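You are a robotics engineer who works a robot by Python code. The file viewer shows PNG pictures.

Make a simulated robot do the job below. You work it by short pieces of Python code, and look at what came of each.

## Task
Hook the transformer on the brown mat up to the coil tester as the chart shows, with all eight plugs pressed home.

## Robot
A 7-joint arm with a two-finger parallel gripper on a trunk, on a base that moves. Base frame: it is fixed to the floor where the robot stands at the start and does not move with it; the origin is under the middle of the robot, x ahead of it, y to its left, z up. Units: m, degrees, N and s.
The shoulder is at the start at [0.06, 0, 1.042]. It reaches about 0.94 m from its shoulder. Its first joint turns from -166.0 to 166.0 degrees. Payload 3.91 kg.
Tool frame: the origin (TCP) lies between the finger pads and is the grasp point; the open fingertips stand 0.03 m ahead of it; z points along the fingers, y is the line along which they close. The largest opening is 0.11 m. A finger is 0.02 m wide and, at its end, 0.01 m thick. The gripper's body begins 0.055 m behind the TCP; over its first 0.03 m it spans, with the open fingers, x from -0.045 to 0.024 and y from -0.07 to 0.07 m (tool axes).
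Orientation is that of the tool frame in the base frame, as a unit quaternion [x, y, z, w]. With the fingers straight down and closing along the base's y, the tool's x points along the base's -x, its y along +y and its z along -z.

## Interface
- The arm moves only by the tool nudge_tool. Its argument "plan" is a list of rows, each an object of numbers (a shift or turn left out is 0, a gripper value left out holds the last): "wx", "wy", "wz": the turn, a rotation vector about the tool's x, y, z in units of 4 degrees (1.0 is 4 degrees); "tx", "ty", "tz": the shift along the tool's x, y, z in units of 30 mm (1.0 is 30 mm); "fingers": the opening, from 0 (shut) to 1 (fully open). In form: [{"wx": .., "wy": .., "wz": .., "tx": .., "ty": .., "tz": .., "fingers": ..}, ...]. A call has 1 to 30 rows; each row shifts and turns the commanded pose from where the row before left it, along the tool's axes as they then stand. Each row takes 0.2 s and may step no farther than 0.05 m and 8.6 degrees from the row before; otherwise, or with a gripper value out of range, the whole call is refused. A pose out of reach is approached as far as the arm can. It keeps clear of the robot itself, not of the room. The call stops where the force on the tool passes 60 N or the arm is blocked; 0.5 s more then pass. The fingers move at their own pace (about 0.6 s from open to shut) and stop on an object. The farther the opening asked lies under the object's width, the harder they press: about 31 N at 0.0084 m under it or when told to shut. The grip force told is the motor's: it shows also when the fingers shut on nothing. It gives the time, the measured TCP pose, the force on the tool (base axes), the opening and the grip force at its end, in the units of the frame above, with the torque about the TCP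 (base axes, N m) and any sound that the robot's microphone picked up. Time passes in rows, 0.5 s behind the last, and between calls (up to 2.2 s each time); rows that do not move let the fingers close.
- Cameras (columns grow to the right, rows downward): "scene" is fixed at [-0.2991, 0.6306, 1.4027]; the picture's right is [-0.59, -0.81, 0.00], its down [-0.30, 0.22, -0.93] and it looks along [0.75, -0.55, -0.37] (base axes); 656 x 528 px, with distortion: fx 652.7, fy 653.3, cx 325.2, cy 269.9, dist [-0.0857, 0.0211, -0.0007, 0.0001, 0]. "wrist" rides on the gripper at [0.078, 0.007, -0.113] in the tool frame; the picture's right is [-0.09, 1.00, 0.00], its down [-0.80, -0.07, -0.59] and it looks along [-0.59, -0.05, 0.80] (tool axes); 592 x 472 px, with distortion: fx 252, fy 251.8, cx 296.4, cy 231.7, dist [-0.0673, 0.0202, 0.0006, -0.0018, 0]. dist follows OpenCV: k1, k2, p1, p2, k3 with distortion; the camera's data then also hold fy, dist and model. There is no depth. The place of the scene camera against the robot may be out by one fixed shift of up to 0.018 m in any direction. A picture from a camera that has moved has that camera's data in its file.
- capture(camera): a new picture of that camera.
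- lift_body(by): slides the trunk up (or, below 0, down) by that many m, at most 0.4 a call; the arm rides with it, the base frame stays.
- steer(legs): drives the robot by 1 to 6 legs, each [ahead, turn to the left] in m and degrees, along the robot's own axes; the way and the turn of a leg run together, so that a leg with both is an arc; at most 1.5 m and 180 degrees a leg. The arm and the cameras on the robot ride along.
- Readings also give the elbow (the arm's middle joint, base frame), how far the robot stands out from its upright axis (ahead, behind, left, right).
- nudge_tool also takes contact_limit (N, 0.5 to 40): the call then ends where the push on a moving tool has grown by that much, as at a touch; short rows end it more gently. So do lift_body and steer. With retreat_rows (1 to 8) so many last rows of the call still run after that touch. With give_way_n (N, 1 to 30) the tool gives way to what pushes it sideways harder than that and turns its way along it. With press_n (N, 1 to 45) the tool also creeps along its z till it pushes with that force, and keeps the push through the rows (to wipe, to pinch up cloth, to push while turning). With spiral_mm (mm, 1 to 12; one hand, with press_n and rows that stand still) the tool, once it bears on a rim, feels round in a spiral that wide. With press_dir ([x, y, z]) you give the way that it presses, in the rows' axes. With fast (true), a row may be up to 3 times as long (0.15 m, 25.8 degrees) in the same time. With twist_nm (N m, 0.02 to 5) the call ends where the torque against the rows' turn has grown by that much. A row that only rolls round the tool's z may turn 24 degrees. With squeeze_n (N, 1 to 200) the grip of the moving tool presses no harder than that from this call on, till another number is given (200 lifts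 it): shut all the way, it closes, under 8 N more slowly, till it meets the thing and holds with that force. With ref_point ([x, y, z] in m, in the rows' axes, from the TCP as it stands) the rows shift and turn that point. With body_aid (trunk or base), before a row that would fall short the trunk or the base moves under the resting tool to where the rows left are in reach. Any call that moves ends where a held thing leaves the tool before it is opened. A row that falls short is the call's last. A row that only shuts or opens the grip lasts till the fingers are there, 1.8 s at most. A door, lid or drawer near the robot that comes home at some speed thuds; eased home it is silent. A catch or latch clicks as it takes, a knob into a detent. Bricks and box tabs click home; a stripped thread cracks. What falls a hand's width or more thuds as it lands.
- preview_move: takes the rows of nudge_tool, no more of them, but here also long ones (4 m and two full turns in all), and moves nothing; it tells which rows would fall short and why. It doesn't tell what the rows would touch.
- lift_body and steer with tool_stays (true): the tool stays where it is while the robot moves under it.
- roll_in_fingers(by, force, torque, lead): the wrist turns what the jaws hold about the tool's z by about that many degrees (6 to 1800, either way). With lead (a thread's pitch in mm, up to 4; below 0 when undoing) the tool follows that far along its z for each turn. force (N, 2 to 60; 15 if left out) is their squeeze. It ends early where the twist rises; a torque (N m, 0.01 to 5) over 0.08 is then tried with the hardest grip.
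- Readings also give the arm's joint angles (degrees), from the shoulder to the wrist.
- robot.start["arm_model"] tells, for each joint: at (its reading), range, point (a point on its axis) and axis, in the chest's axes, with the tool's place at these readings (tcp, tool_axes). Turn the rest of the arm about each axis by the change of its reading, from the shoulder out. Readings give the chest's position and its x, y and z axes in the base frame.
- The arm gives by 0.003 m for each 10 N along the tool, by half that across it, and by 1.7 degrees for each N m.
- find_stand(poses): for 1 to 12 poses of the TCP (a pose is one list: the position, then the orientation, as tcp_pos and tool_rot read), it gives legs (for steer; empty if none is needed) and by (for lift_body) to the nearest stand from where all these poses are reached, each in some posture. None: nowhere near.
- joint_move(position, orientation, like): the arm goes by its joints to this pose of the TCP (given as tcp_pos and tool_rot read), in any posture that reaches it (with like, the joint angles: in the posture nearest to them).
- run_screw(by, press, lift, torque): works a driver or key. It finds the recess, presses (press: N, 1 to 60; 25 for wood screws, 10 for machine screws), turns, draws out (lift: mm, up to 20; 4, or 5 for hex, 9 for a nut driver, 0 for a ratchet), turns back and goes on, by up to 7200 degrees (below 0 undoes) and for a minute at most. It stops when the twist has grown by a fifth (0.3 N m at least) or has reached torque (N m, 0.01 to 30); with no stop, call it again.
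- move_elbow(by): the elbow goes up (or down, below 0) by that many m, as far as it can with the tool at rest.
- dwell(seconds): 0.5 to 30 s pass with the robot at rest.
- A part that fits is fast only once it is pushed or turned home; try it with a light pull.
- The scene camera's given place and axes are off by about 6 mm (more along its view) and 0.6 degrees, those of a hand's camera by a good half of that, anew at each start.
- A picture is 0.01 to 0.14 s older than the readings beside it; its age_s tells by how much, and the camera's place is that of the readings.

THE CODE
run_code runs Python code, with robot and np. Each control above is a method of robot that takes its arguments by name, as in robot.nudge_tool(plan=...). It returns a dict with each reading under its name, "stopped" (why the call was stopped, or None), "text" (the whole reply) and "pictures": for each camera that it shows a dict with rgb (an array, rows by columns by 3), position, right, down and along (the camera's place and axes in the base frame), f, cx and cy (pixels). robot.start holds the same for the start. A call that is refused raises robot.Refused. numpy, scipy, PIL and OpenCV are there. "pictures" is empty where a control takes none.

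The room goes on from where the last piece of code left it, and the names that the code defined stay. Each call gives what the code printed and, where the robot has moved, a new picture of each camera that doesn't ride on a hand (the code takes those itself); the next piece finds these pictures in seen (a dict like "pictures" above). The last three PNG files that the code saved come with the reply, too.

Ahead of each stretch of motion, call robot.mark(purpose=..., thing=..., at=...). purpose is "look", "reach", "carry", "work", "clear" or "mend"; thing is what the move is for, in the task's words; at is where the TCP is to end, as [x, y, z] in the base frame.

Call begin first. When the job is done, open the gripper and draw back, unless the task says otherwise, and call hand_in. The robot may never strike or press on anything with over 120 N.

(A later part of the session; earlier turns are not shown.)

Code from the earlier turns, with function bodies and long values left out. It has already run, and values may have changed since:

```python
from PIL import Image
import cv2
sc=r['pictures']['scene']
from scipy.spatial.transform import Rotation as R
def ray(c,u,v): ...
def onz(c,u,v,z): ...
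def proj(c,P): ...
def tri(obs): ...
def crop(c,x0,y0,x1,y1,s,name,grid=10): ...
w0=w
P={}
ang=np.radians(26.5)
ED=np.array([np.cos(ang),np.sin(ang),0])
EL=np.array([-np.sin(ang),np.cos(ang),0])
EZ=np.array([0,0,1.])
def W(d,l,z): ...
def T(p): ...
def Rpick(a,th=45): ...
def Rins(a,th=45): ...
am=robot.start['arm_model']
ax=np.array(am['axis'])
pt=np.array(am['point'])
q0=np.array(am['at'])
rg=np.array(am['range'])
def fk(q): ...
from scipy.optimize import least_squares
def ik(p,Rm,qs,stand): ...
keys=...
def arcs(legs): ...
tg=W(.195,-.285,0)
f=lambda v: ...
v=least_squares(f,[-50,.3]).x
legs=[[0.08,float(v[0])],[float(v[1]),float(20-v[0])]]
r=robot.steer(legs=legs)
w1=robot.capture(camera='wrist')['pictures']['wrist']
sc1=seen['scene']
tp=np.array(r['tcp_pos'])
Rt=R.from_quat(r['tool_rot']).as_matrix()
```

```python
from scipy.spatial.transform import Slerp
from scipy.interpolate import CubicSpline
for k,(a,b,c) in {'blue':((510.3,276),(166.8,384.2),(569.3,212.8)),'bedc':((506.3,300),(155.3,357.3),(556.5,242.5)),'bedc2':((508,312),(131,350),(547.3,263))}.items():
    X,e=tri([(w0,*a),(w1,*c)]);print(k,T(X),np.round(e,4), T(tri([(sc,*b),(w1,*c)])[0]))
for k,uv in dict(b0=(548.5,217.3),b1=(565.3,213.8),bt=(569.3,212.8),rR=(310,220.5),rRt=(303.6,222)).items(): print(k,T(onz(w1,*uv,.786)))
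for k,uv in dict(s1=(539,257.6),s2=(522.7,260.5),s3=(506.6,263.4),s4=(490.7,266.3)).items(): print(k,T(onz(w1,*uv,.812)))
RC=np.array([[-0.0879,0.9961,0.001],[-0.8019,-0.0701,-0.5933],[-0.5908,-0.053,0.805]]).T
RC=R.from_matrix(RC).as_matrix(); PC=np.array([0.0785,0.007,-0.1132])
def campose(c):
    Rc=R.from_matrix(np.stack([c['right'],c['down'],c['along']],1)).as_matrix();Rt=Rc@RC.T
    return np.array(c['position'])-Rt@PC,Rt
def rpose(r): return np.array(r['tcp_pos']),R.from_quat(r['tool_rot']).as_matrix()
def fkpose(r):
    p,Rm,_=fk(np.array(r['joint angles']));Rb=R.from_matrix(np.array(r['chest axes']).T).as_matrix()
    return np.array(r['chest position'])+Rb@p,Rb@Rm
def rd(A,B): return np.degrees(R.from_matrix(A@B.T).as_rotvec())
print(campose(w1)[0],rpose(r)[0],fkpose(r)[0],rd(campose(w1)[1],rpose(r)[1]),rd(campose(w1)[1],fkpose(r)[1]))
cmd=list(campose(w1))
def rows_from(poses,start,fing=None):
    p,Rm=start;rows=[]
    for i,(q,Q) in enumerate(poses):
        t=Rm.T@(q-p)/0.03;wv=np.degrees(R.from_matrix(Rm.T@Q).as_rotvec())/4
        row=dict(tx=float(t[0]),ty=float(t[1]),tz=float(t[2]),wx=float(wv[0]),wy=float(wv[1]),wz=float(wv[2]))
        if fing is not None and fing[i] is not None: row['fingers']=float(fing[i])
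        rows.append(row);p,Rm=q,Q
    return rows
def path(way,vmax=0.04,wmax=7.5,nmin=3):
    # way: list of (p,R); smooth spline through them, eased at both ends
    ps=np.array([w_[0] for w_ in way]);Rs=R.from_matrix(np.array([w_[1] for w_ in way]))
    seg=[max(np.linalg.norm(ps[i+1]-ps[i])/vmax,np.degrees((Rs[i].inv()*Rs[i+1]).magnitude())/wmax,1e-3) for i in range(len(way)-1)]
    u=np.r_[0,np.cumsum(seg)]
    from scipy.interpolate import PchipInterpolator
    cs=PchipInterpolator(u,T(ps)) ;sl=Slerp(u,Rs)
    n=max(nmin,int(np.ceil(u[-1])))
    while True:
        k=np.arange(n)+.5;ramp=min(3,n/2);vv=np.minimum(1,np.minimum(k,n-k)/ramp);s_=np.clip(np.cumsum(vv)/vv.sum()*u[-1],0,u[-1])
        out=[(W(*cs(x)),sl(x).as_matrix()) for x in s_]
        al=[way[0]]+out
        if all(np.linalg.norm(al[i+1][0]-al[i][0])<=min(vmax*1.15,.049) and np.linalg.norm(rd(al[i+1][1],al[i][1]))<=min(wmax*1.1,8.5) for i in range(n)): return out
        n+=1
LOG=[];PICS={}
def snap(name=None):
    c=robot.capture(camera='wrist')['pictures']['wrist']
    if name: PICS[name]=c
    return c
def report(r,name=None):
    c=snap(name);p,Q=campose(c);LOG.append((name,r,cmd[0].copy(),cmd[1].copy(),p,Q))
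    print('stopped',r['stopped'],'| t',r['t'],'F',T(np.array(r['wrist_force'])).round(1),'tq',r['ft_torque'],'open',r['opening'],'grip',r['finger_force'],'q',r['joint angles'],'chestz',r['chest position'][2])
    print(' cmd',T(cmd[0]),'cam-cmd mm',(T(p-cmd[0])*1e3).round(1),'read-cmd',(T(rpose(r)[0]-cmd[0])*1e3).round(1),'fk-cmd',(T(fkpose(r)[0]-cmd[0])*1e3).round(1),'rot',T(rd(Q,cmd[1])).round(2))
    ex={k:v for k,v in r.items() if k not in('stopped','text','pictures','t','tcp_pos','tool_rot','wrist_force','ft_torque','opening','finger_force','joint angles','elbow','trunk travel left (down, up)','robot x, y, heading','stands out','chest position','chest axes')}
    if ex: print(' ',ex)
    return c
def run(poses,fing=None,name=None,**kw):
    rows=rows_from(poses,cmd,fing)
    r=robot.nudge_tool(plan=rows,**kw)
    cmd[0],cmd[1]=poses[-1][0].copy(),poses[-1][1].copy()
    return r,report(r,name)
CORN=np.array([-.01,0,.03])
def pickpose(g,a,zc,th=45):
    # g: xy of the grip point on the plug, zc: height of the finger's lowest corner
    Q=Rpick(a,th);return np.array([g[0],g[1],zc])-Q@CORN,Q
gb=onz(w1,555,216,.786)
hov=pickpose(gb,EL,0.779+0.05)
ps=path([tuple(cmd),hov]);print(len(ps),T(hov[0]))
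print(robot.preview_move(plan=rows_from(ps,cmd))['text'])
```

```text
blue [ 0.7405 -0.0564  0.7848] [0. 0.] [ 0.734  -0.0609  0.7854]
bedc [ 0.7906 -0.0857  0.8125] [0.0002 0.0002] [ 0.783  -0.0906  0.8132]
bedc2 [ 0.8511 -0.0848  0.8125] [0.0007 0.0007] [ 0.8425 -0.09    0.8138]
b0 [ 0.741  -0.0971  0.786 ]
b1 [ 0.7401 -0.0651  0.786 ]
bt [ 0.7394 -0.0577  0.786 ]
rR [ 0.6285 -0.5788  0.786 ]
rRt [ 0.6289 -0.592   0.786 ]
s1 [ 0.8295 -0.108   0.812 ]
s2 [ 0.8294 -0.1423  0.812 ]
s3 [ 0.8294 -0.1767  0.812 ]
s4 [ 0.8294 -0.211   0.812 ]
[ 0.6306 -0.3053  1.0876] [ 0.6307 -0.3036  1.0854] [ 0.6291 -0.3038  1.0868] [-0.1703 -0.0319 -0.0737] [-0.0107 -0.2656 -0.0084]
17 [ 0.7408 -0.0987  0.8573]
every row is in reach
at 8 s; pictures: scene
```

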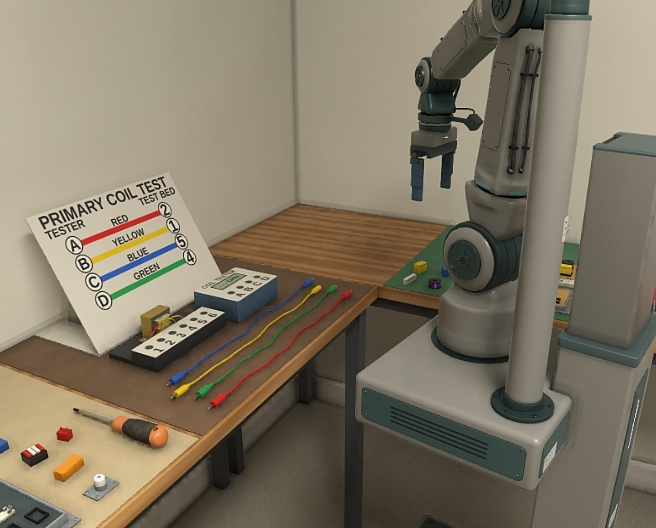

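```python
TH=38
gb=W(.740,-.088,0)
hov=pickpose(gb,EL,0.779+0.045,TH)
ps=path([tuple(cmd),hov])
robot.mark(purpose='reach',thing='blue lead, test bed plug',at=list(hov[0]))
OPEN=0.026/0.11
r,c=run(ps,[None]*5+[OPEN]*(len(ps)-5),'hb')
Image.fromarray(c['rgb']).resize((1184,944),Image.BICUBIC).save('w.png')
crop(c,230,110,370,270,7,'a.png')
```

```text
stopped None | t 11.4 F [ 0.6 -0.1  0.7] tq [0.03, -0.01, 0.01] open 0.0258 grip 0.1 q [-14.2, 43.2, 5.7, 105.6, 57.4, 40.8, 51.0] chestz 1.043
 cmd [ 0.74   -0.0986  0.8538] cam-cmd mm [0.9 0.6 0. ] read-cmd [ 0.3 -0.1 -1.1] fk-cmd [-0.2  0.8 -0.1] rot [-0.34 -0.01  0.04]
  {"joints allow a turn about the tool's z of": [130.0, -320.0]}
at 11 s; pictures: scene, w.png, a.png
```

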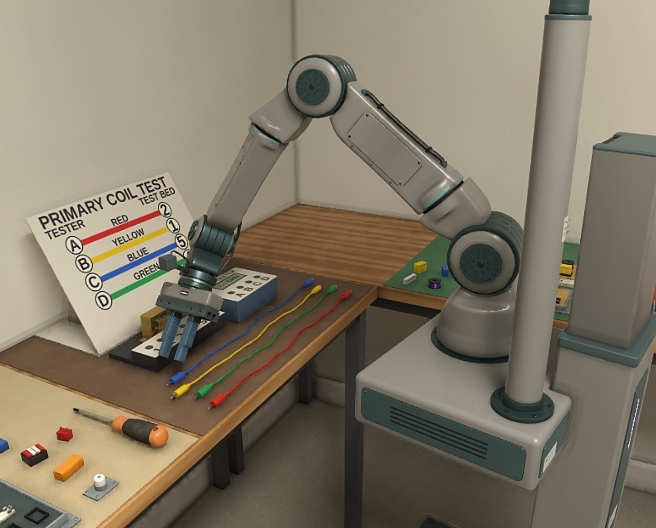

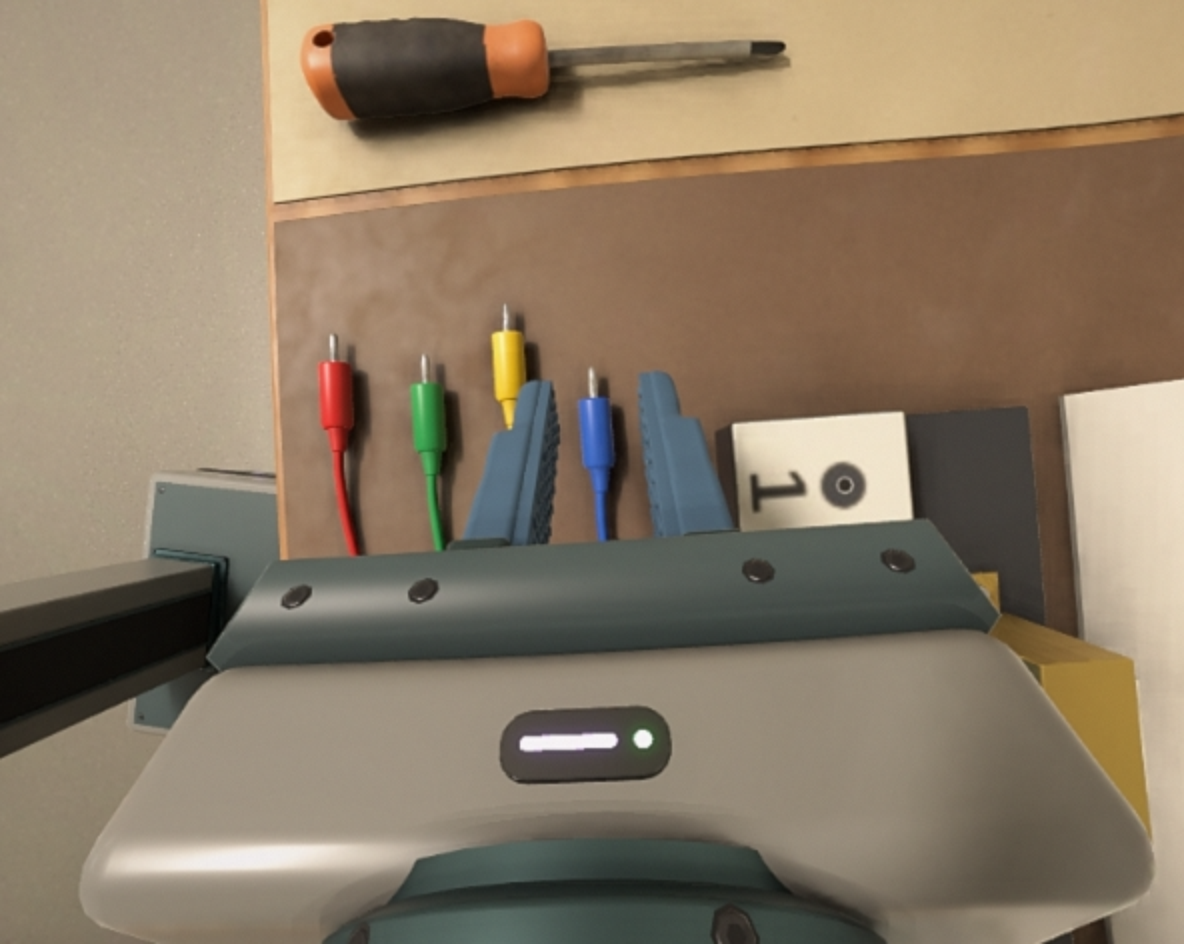

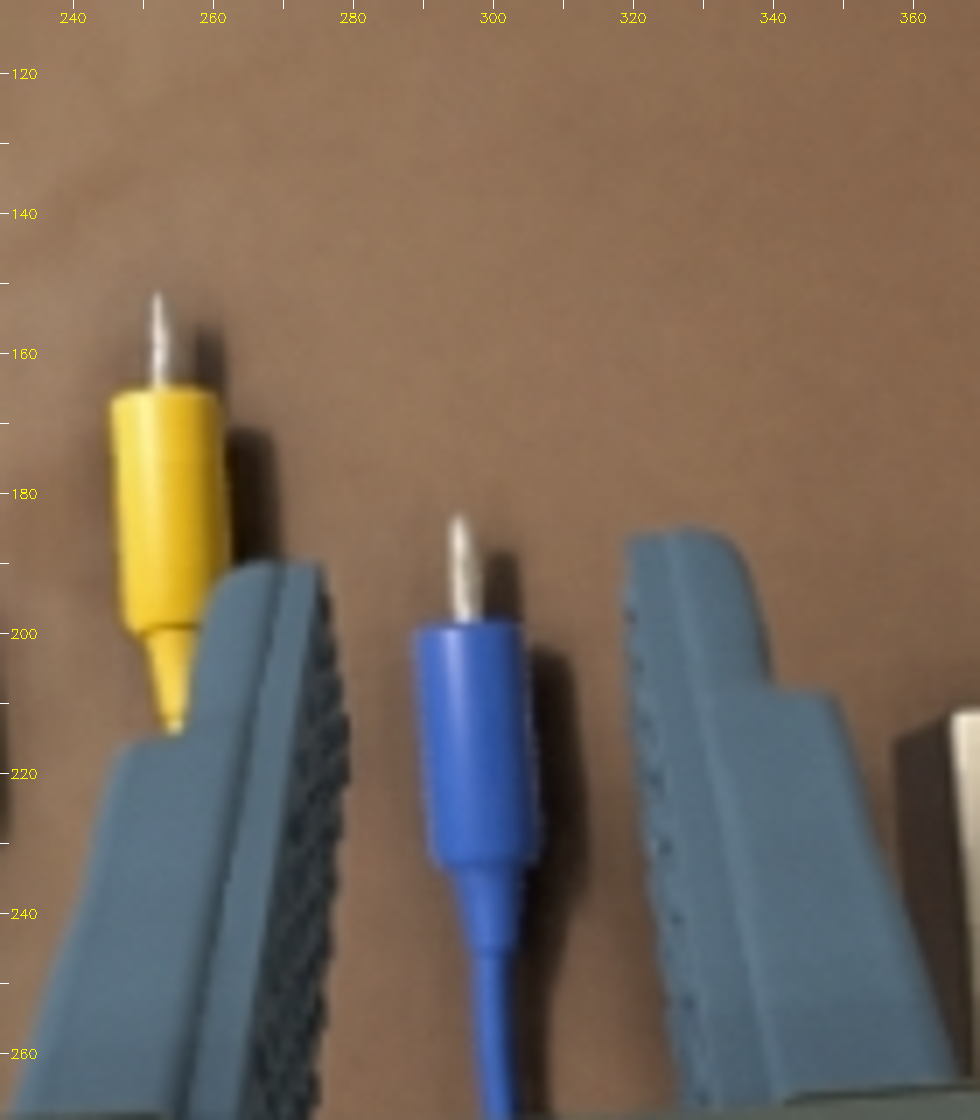

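```python
PICS['w0']=w0;PICS['w1']=w1;PICS['sc']=sc
hb=PICS['hb']
def avg(n=6):
    cs=[robot.capture(camera='wrist')['pictures']['wrist'] for i in range(n)]
    c=dict(cs[-1]);c['rgb']=np.mean([x['rgb'] for x in cs],0).round().astype(np.uint8);return c
c2=avg();print(c2['position'],hb['position'],c2['along'],hb['along'])
PICS['hb']=hb=c2
crop(hb,350,180,480,280,9,'a.png')
crop(hb,125,90,290,260,7,'b.png')
crop(hb,255,170,350,260,12,'w.png',5)
p,Q=campose(hb)
for x in(.01,-.01):
    print(proj(hb,np.array([p+Q@[x,y,.03] for y in(-.0552,-.0129,0,.0129,.0552)])))
```

```text
[0.7162 0.2397 0.9914] [0.7162 0.2397 0.9914] [-0.0581 -0.0021 -0.9983] [-0.0581 -0.0021 -0.9983]
[[208.6909 191.4409]
 [274.492  185.8539]
 [295.0838 184.1952]
 [315.8345 182.5682]
 [384.3177 177.5077]]
[[217.1151 217.6145]
 [278.6221 212.9114]
 [297.8216 211.4785]
 [317.1559 210.0529]
 [380.9473 205.4702]]
at 11 s; pictures: a.png, b.png, w.png
```

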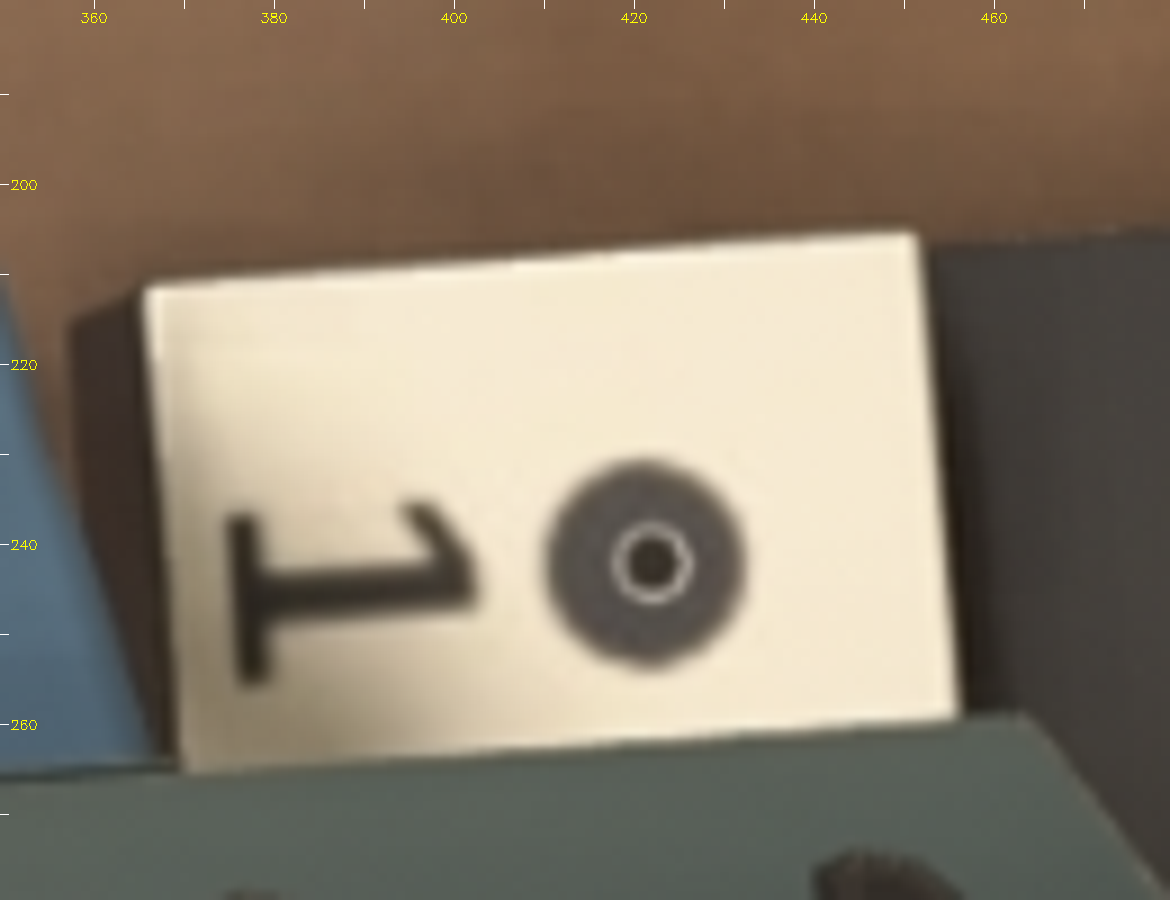

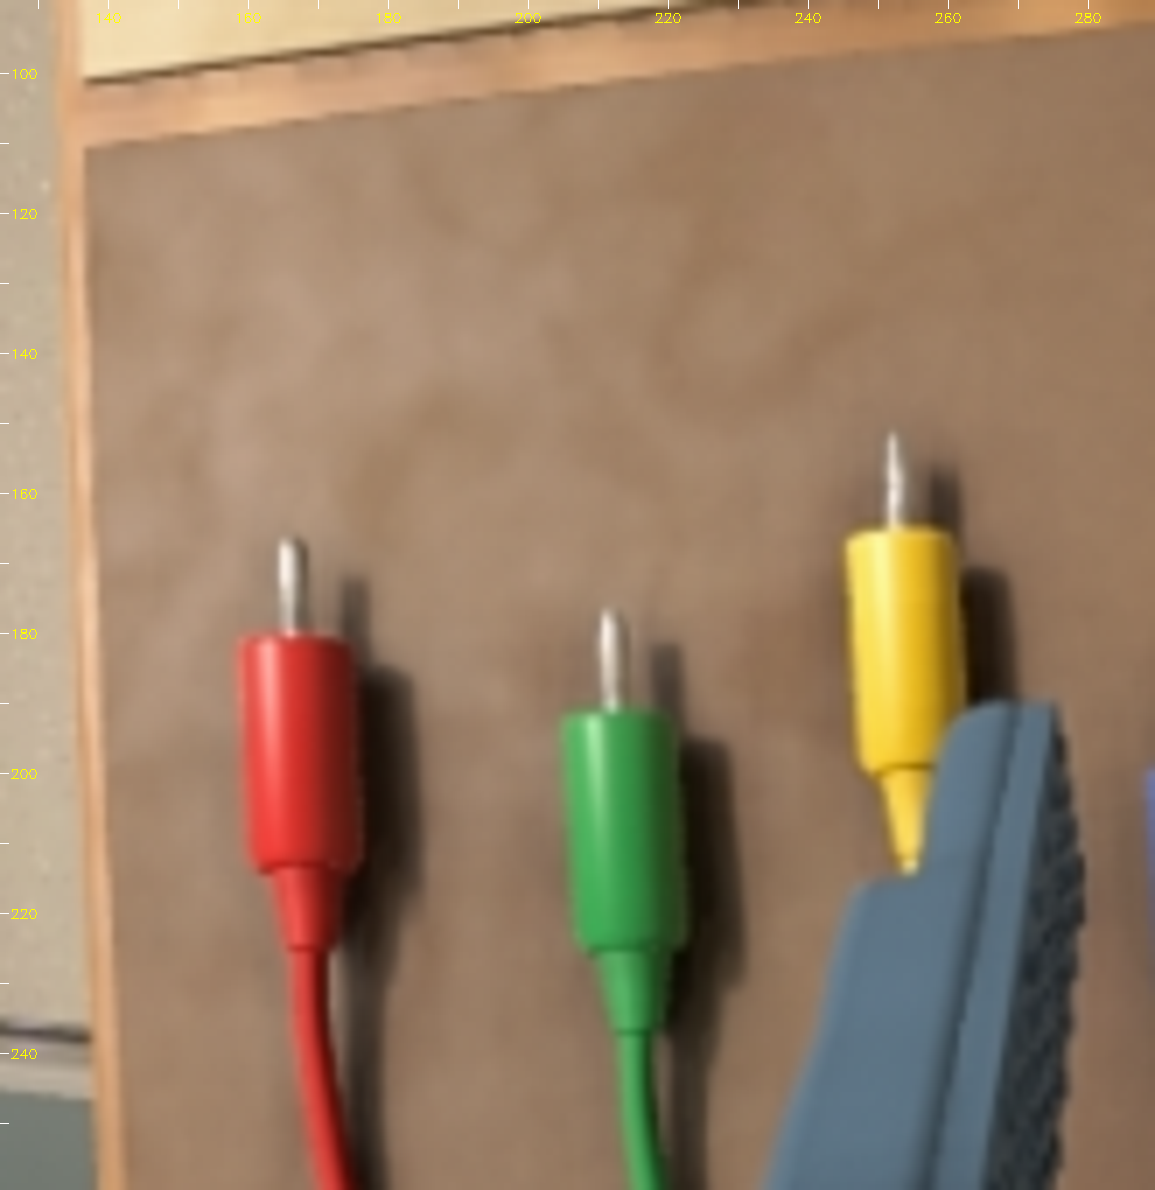

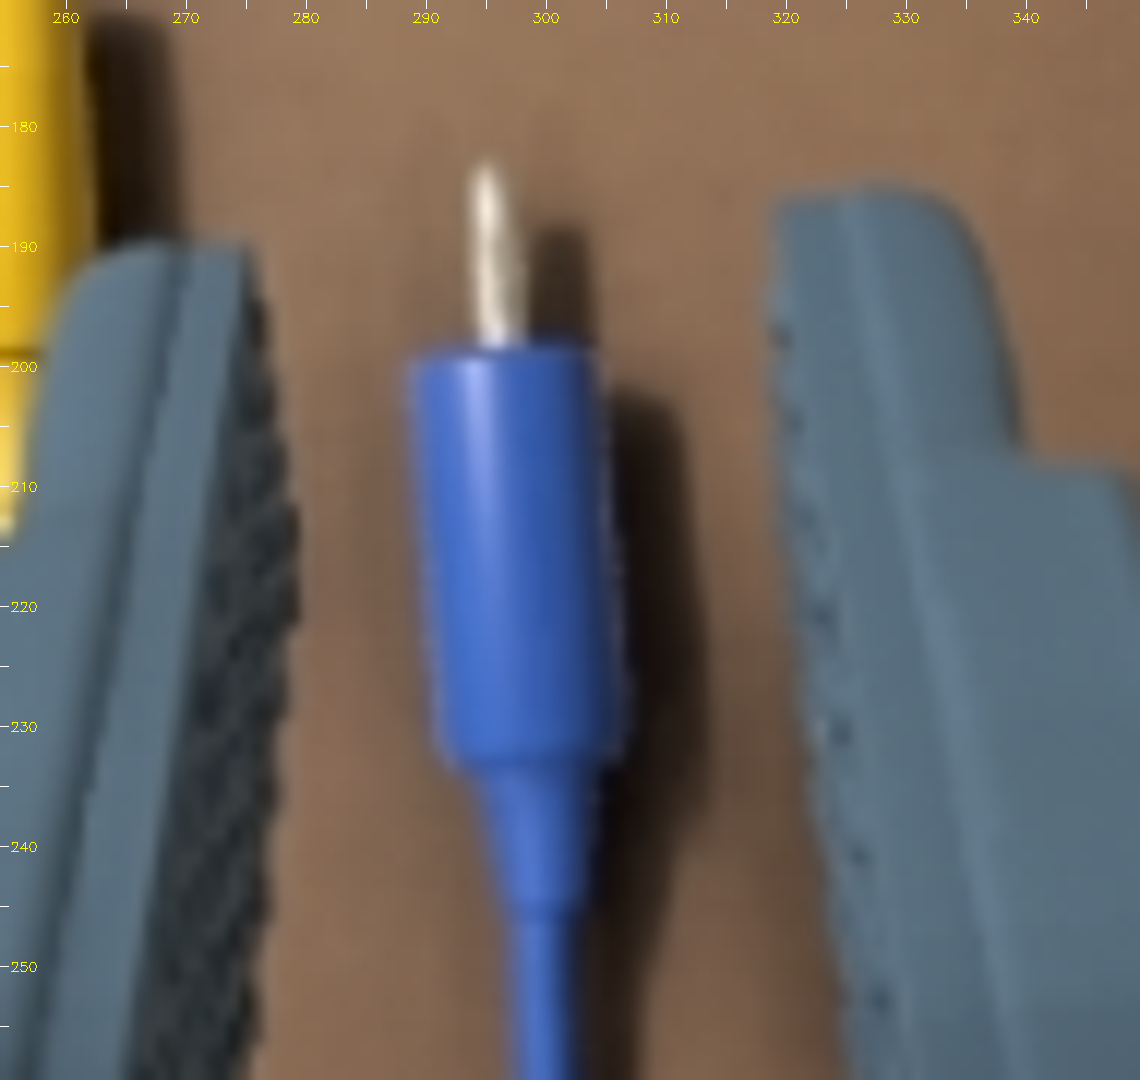

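```python
OBS={'s1':[('w1',539,257.6),('hb',422.0,242.0)],
'bedc':[('w0',506.3,300),('w1',556.5,242.5),('hb',365.4,211.4)],
'bedc2':[('w0',508,312),('w1',547.3,263),('hb',451.5,205.3)],
'bt':[('w0',510.3,276),('w1',569.3,212.8),('hb',294.9,182.8)],
'gt':[('w0',513.2,256.7),('hb',211.6,176.2)],'rt':[('w0',518.5,242.7),('hb',165.8,166.2)],'yt':[('w0',522.7,263),('hb',252,151)],
'matc':[('w0',545,218.5),('hb',136.5,110.6)]}
FO=[(1,1,.0552,386,181.5),(1,-1,.0552,210.5,195.5),(1,1,.0129,319,186.3),(1,-1,.0129,275,190),(-1,1,.0552,383.3,207.5),(-1,-1,.0552,218.5,220),(-1,-1,.0129,279.5,216)]
MX=np.zeros(6)
def toolcam(m):
    Rc=R.from_rotvec(np.radians(m[3:])).as_matrix()@RC
    c={k:w0[k] for k in('f','fy','cx','cy','dist')};c.update(position=PC+m[:3]*1e-3,right=Rc[:,0],down=Rc[:,1],along=Rc[:,2]);return c
def fix(c,m=None,dp=None):
    m=MX if m is None else m
    p,Q=campose(c);t=toolcam(m);o=dict(c)
    if dp is not None: Q=R.from_rotvec(np.radians(dp[3:])).as_matrix()@Q;p=p+dp[:3]*1e-3
    o.update(position=p+Q@t['position'],right=Q@t['right'],down=Q@t['down'],along=Q@t['along']);return o
def BA():
    names=list(OBS);ims=sorted({o[0] for v in OBS.values() for o in v})
    X0=np.array([tri([(PICS[n],u,v) for n,u,v in OBS[k]])[0] for k in names])*1e3
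    def f(x):
        m=x[:6];fp=x[6:9];dps=x[9:9+6*len(ims)].reshape(-1,6);X=x[9+6*len(ims):].reshape(-1,3)*1e-3
        cs={n:fix(PICS[n],m,dps[i]) for i,n in enumerate(ims)};res=[]
        for k,Xk in zip(names,X):
            for n,u,v in OBS[k]: res+=list((proj(cs[n],Xk)[0]-[u,v])/0.5)
        tc=toolcam(m)
        for sx,sy,h,u,v in FO: res+=list((proj(tc,np.array([sx*(.01+fp[0]*1e-3),sy*(h+fp[1]*1e-3),.03+fp[2]*1e-3]))[0]-[u,v])/(0.5 if sx>0 else 1))
        res+=list(m/[2.5,2.5,2.5,.25,.25,.25])+list(fp/[1,1,.5])
        for i,n in enumerate(ims): res+=list(dps[i]/([2,2,1,.1,.1,.2] if n=='w0' else [.4,.4,.4,.1,.1,.1]))
        return np.array(res)
    s=least_squares(f,np.r_[np.zeros(9+6*len(ims)),X0.ravel()])
    cov=np.linalg.inv(s.jac.T@s.jac)
    print('mount',s.x[:6].round(2),'+-',np.sqrt(np.diag(cov))[:6].round(2),'pad',s.x[6:9].round(2),'chi2',2*s.cost,len(s.fun)-len(s.x))
    X=s.x[9+6*len(ims):].reshape(-1,3)*1e-3
    for k,Xk in zip(names,X): print(k,T(Xk))
    return s.x[:6],dict(zip(names,X))
MX,XW=BA()
h=fix(hb)
for k,uv in dict(tip=(294.9,182.8),shL=(288.7,199.3),shR=(304.5,198.2),bkL=(291.2,233),bkR=(307,232),cone=(299.7,245.5)).items(): print(k,T(onz(h,*uv,XW['bt'][2])))
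```

```text
mount [ 3.09 -0.91 -0.58 -0.07 -0.11  0.1 ] +- [0.75 0.41 0.97 0.14 0.18 0.11] pad [-0.35  0.89  0.01] chi2 9.888393763655577 28
s1 [ 0.8242 -0.1124  0.8174]
bedc [ 0.7868 -0.0883  0.8165]
bedc2 [ 0.8471 -0.0882  0.8173]
bt [ 0.7377 -0.0582  0.7882]
gt [ 0.6682 -0.0469  0.7889]
rt [ 0.628  -0.0341  0.7886]
yt [ 0.7039 -0.0286  0.7889]
matc [0.5961 0.0245 0.7794]
tip [ 0.7377 -0.0581  0.7882]
shL [ 0.7316 -0.0714  0.7882]
shR [ 0.7447 -0.0715  0.7882]
bkL [ 0.7318 -0.0991  0.7882]
bkR [ 0.7447 -0.0992  0.7882]
cone [ 0.738  -0.1098  0.7882]
at 11 s; pictures: none, as the robot has not moved
```

```python
gb=W(.7382,-.0924,0)
tgt=pickpose(gb,EL,0.787,TH)
ps=path([tuple(cmd),tgt],vmax=0.012)
for k in range(1,11): ps.append((tgt[0]-EZ*0.001*k,tgt[1]))
robot.mark(purpose='reach',thing='blue lead, test bed plug',at=list(tgt[0]-EZ*.005))
r,c=run(ps,None,'tb',contact_limit=2.5)
print(r['text'])
p,Q=campose(c);print('corner',T(p+Q@CORN))
crop(c,230,130,370,270,7,'a.png')
```

```text
stopped stopped in row 14: the force on the tool changed by as much as was asked; the commanded pose now lies on the row's line, as far along as the tool got | t 15.3 F [-0.5  0.8  0.6] tq [0.0, 0.02, 0.0] open 0.0258 grip 0.0 q [-12.4, 48.4, 7.6, 105.3, 60.1, 37.3, 45.3] chestz 1.0429
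 cmd [ 0.7382 -0.103   0.8068] cam-cmd mm [0.4 2.5 2.6] read-cmd [0.7 1.6 2.3] fk-cmd [-0.4  2.2  3.7] rot [-0.45 -0.04 -0.02]
  {"joints allow a turn about the tool's z of": [130.0, -320.0], 'stopped in row 14': "the force on the tool changed by as much as was asked; the commanded pose now lies on the row's line, as far along as the tool got"}
t: 15.3
tcp_pos: [0.7065, 0.239, 0.8091]
tool_rot: [0.498, 0.804, 0.171, -0.276]
wrist_force: [-0.8, 0.5, 0.6]
ft_torque: [0.0, 0.02, 0.0]
opening: 0.0258
finger_force: 0.0
joint angles: [-12.4, 48.4, 7.6, 105.3, 60.1, 37.3, 45.3]
elbow: [0.6239, -0.0033, 1.2671]
joints allow a turn about the tool's z of: [130.0, -320.0]
trunk travel left (down, up): [-0.487, 0.123]
robot x, y, heading: [0.3023, -0.1794, 17.3]
stands out: [0.594, 0.255, 0.309, 0.258]
chest position: [0.2979, -0.1799, 1.0429]
chest axes: [[0.9555, 0.295, 0.0], [-0.295, 0.9555, -0.0001], [0.0, 0.0001, 1.0]]
stopped in row 14: the force on the tool changed by as much as was asked; the commanded pose now lies on the row's line, as far along as the tool got
corner [ 0.7386 -0.0901  0.7795]
at 15 s; pictures: scene, a.png
```

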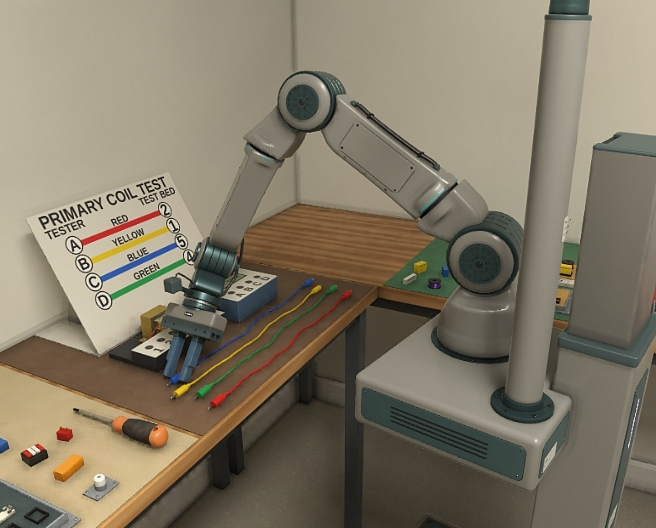

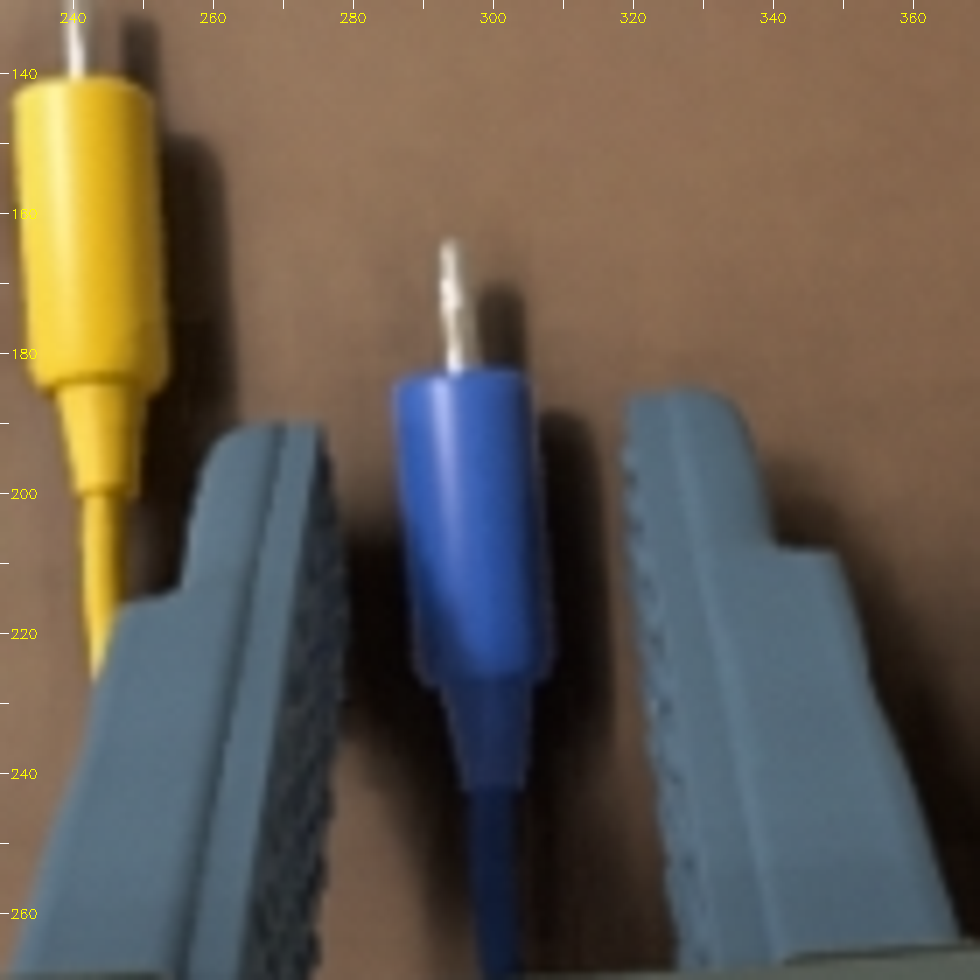

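```python
print(len(ps))
ZM=0.7795
cmd[0][2]=p[2]
robot.mark(purpose='reach',thing='blue lead, test bed plug',at=list(cmd[0]))
g=(cmd[0]-EL*0.002+EZ*0.0003,cmd[1])
r,c=run([g,g,g],[None,0,0],'gb')
p,Q=campose(c);print('corner',T(p+Q@CORN))
c=avg();PICS['gb']=c
crop(c,255,150,345,260,10,'a.png',5)
```

```text
16
stopped None | t 16.2 F [ 0.2 -0.1 -0.2] tq [0.03, -0.02, 0.0] open 0.012 grip 30.8 q [-11.8, 48.5, 7.8, 105.5, 60.4, 37.7, 44.7] chestz 1.043
 cmd [ 0.7382 -0.105   0.8097] cam-cmd mm [-0.6  0.4  0.2] read-cmd [-1.1  1.2 -0.1] fk-cmd [-1.3  1.8  0.6] rot [ 0.16  0.15 -0.08]
  {'mean force': [0.27, 0.41, 0.87], "joints allow a turn about the tool's z of": [130.0, -320.0]}
corner [ 0.7375 -0.0939  0.7801]
at 16 s; pictures: scene, a.png
```

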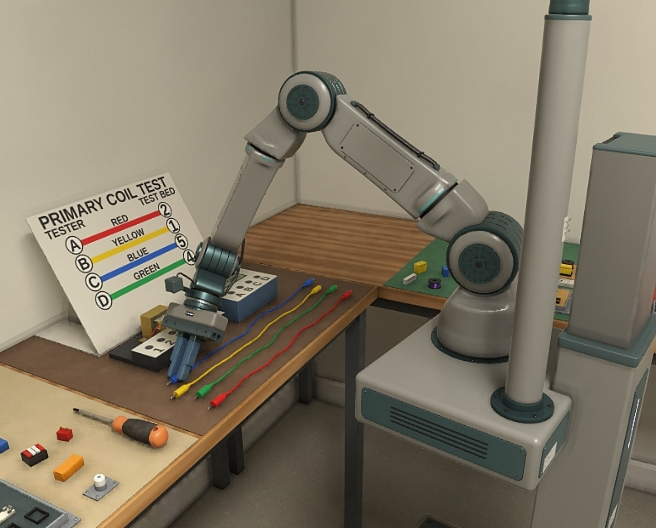

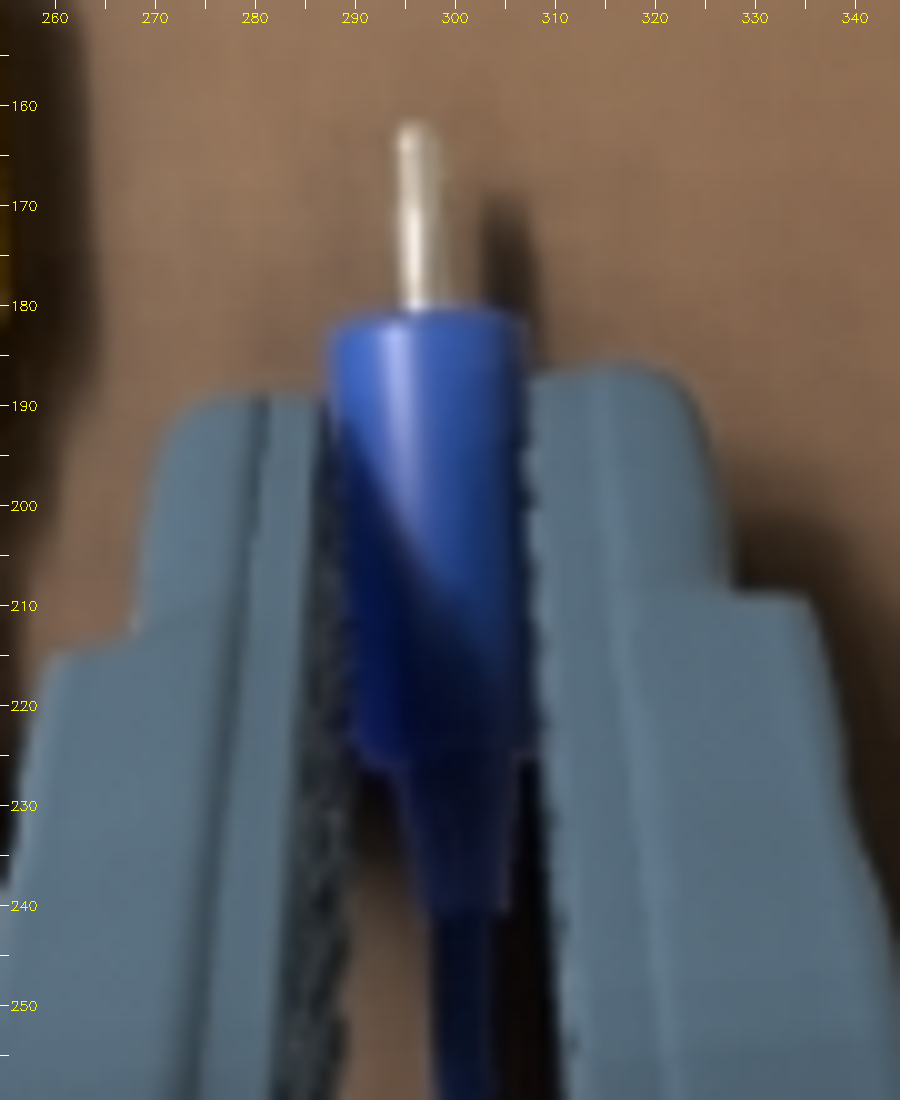

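```python
def gray(c): return cv2.cvtColor(c['rgb'],cv2.COLOR_RGB2GRAY).astype(np.float32)
for n in('hb','tb','gb'):
    c=fix(PICS[n]);print(n,[proj(c,XW[k])[0].round(1) for k in('s1','bedc','bedc2','rt','gt','yt','matc')])
crop(PICS['tb'],80,60,520,280,3,'a.png',20);crop(PICS['gb'],80,60,520,280,3,'b.png',20)
def track(a,b,u,v,s=10,m=8):
    u=int(round(u));v=int(round(v));A=gray(a)[v-s:v+s+1,u-s:u+s+1];B=gray(b)[v-s-m:v+s+m+1,u-s-m:u+s+m+1]
    A=cv2.resize(A,None,fx=8,fy=8,interpolation=cv2.INTER_CUBIC);B=cv2.resize(B,None,fx=8,fy=8,interpolation=cv2.INTER_CUBIC)
    rr=cv2.matchTemplate(B,A,cv2.TM_CCOEFF_NORMED);_,mx,_,loc=cv2.minMaxLoc(rr);return np.array(loc)/8-m,mx
c=fix(PICS['tb'])
for k in('s1','bedc','bedc2','rt','gt','yt','matc'):
    uv=proj(c,XW[k])[0];print(k,track(PICS['tb'],PICS['gb'],*uv),(proj(fix(PICS['gb']),XW[k])[0]-uv).round(1))
```

```text
hb [array([421.9, 242. ]), array([365.4, 211.4]), array([451.3, 205.2]), array([165.8, 166.3]), array([211.6, 176.4]), array([252. , 151.1]), array([136.4, 110.4])]
tb [array([463. , 238.8]), array([387.8, 198.1]), array([501.4, 189.9]), array([132.3, 145. ]), array([188.9, 157. ]), array([239.7, 124.7]), array([98.6, 77.8])]
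gb [array([464.1, 230.3]), array([388.7, 190.1]), array([502. , 181.6]), array([135.1, 140.3]), array([191.1, 151.8]), array([241.4, 119.8]), array([102.2,  74.9])]
s1 (array([ 1.5, -3.5]), 0.9847694635391235) [ 1.1 -8.4]
bedc (array([ 1.125, -3.5  ]), 0.9990661144256592) [ 0.9 -8.1]
bedc2 (array([ 1.25, -3.5 ]), 0.9984316229820251) [ 0.6 -8.2]
rt (array([ 1.625, -2.125]), 0.9759663939476013) [ 2.8 -4.7]
gt (array([ 1.5, -2. ]), 0.9666664600372314) [ 2.2 -5.2]
yt (array([ 1.375, -1.875]), 0.9432933330535889) [ 1.8 -4.9]
matc (array([ 2.375, -0.75 ]), 0.9761748909950256) [ 3.7 -2.9]
at 16 s; pictures: a.png, b.png
```

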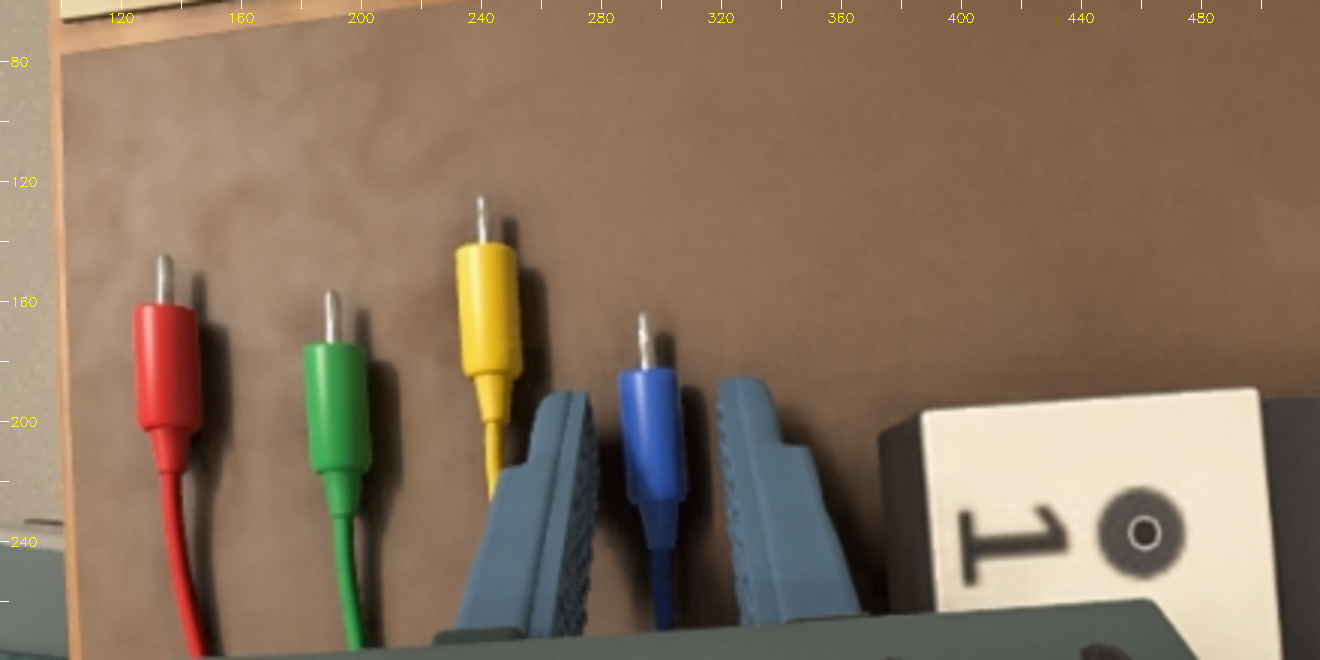

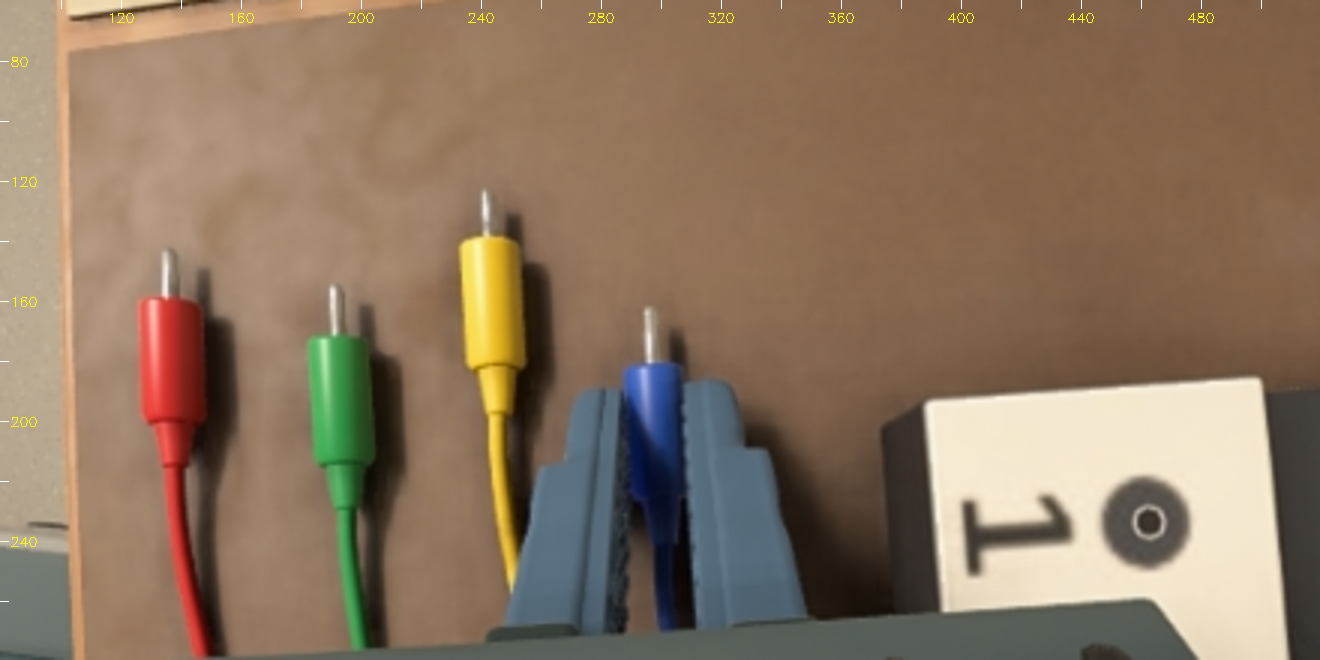

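```python
crop(hb,470,260,592,440,6,'a.png');crop(sc,130,290,210,350,13,'b.png',5);crop(w1,470,250,550,310,13,'w.png',5)
```

```text
at 16 s; pictures: a.png, b.png, w.png
```

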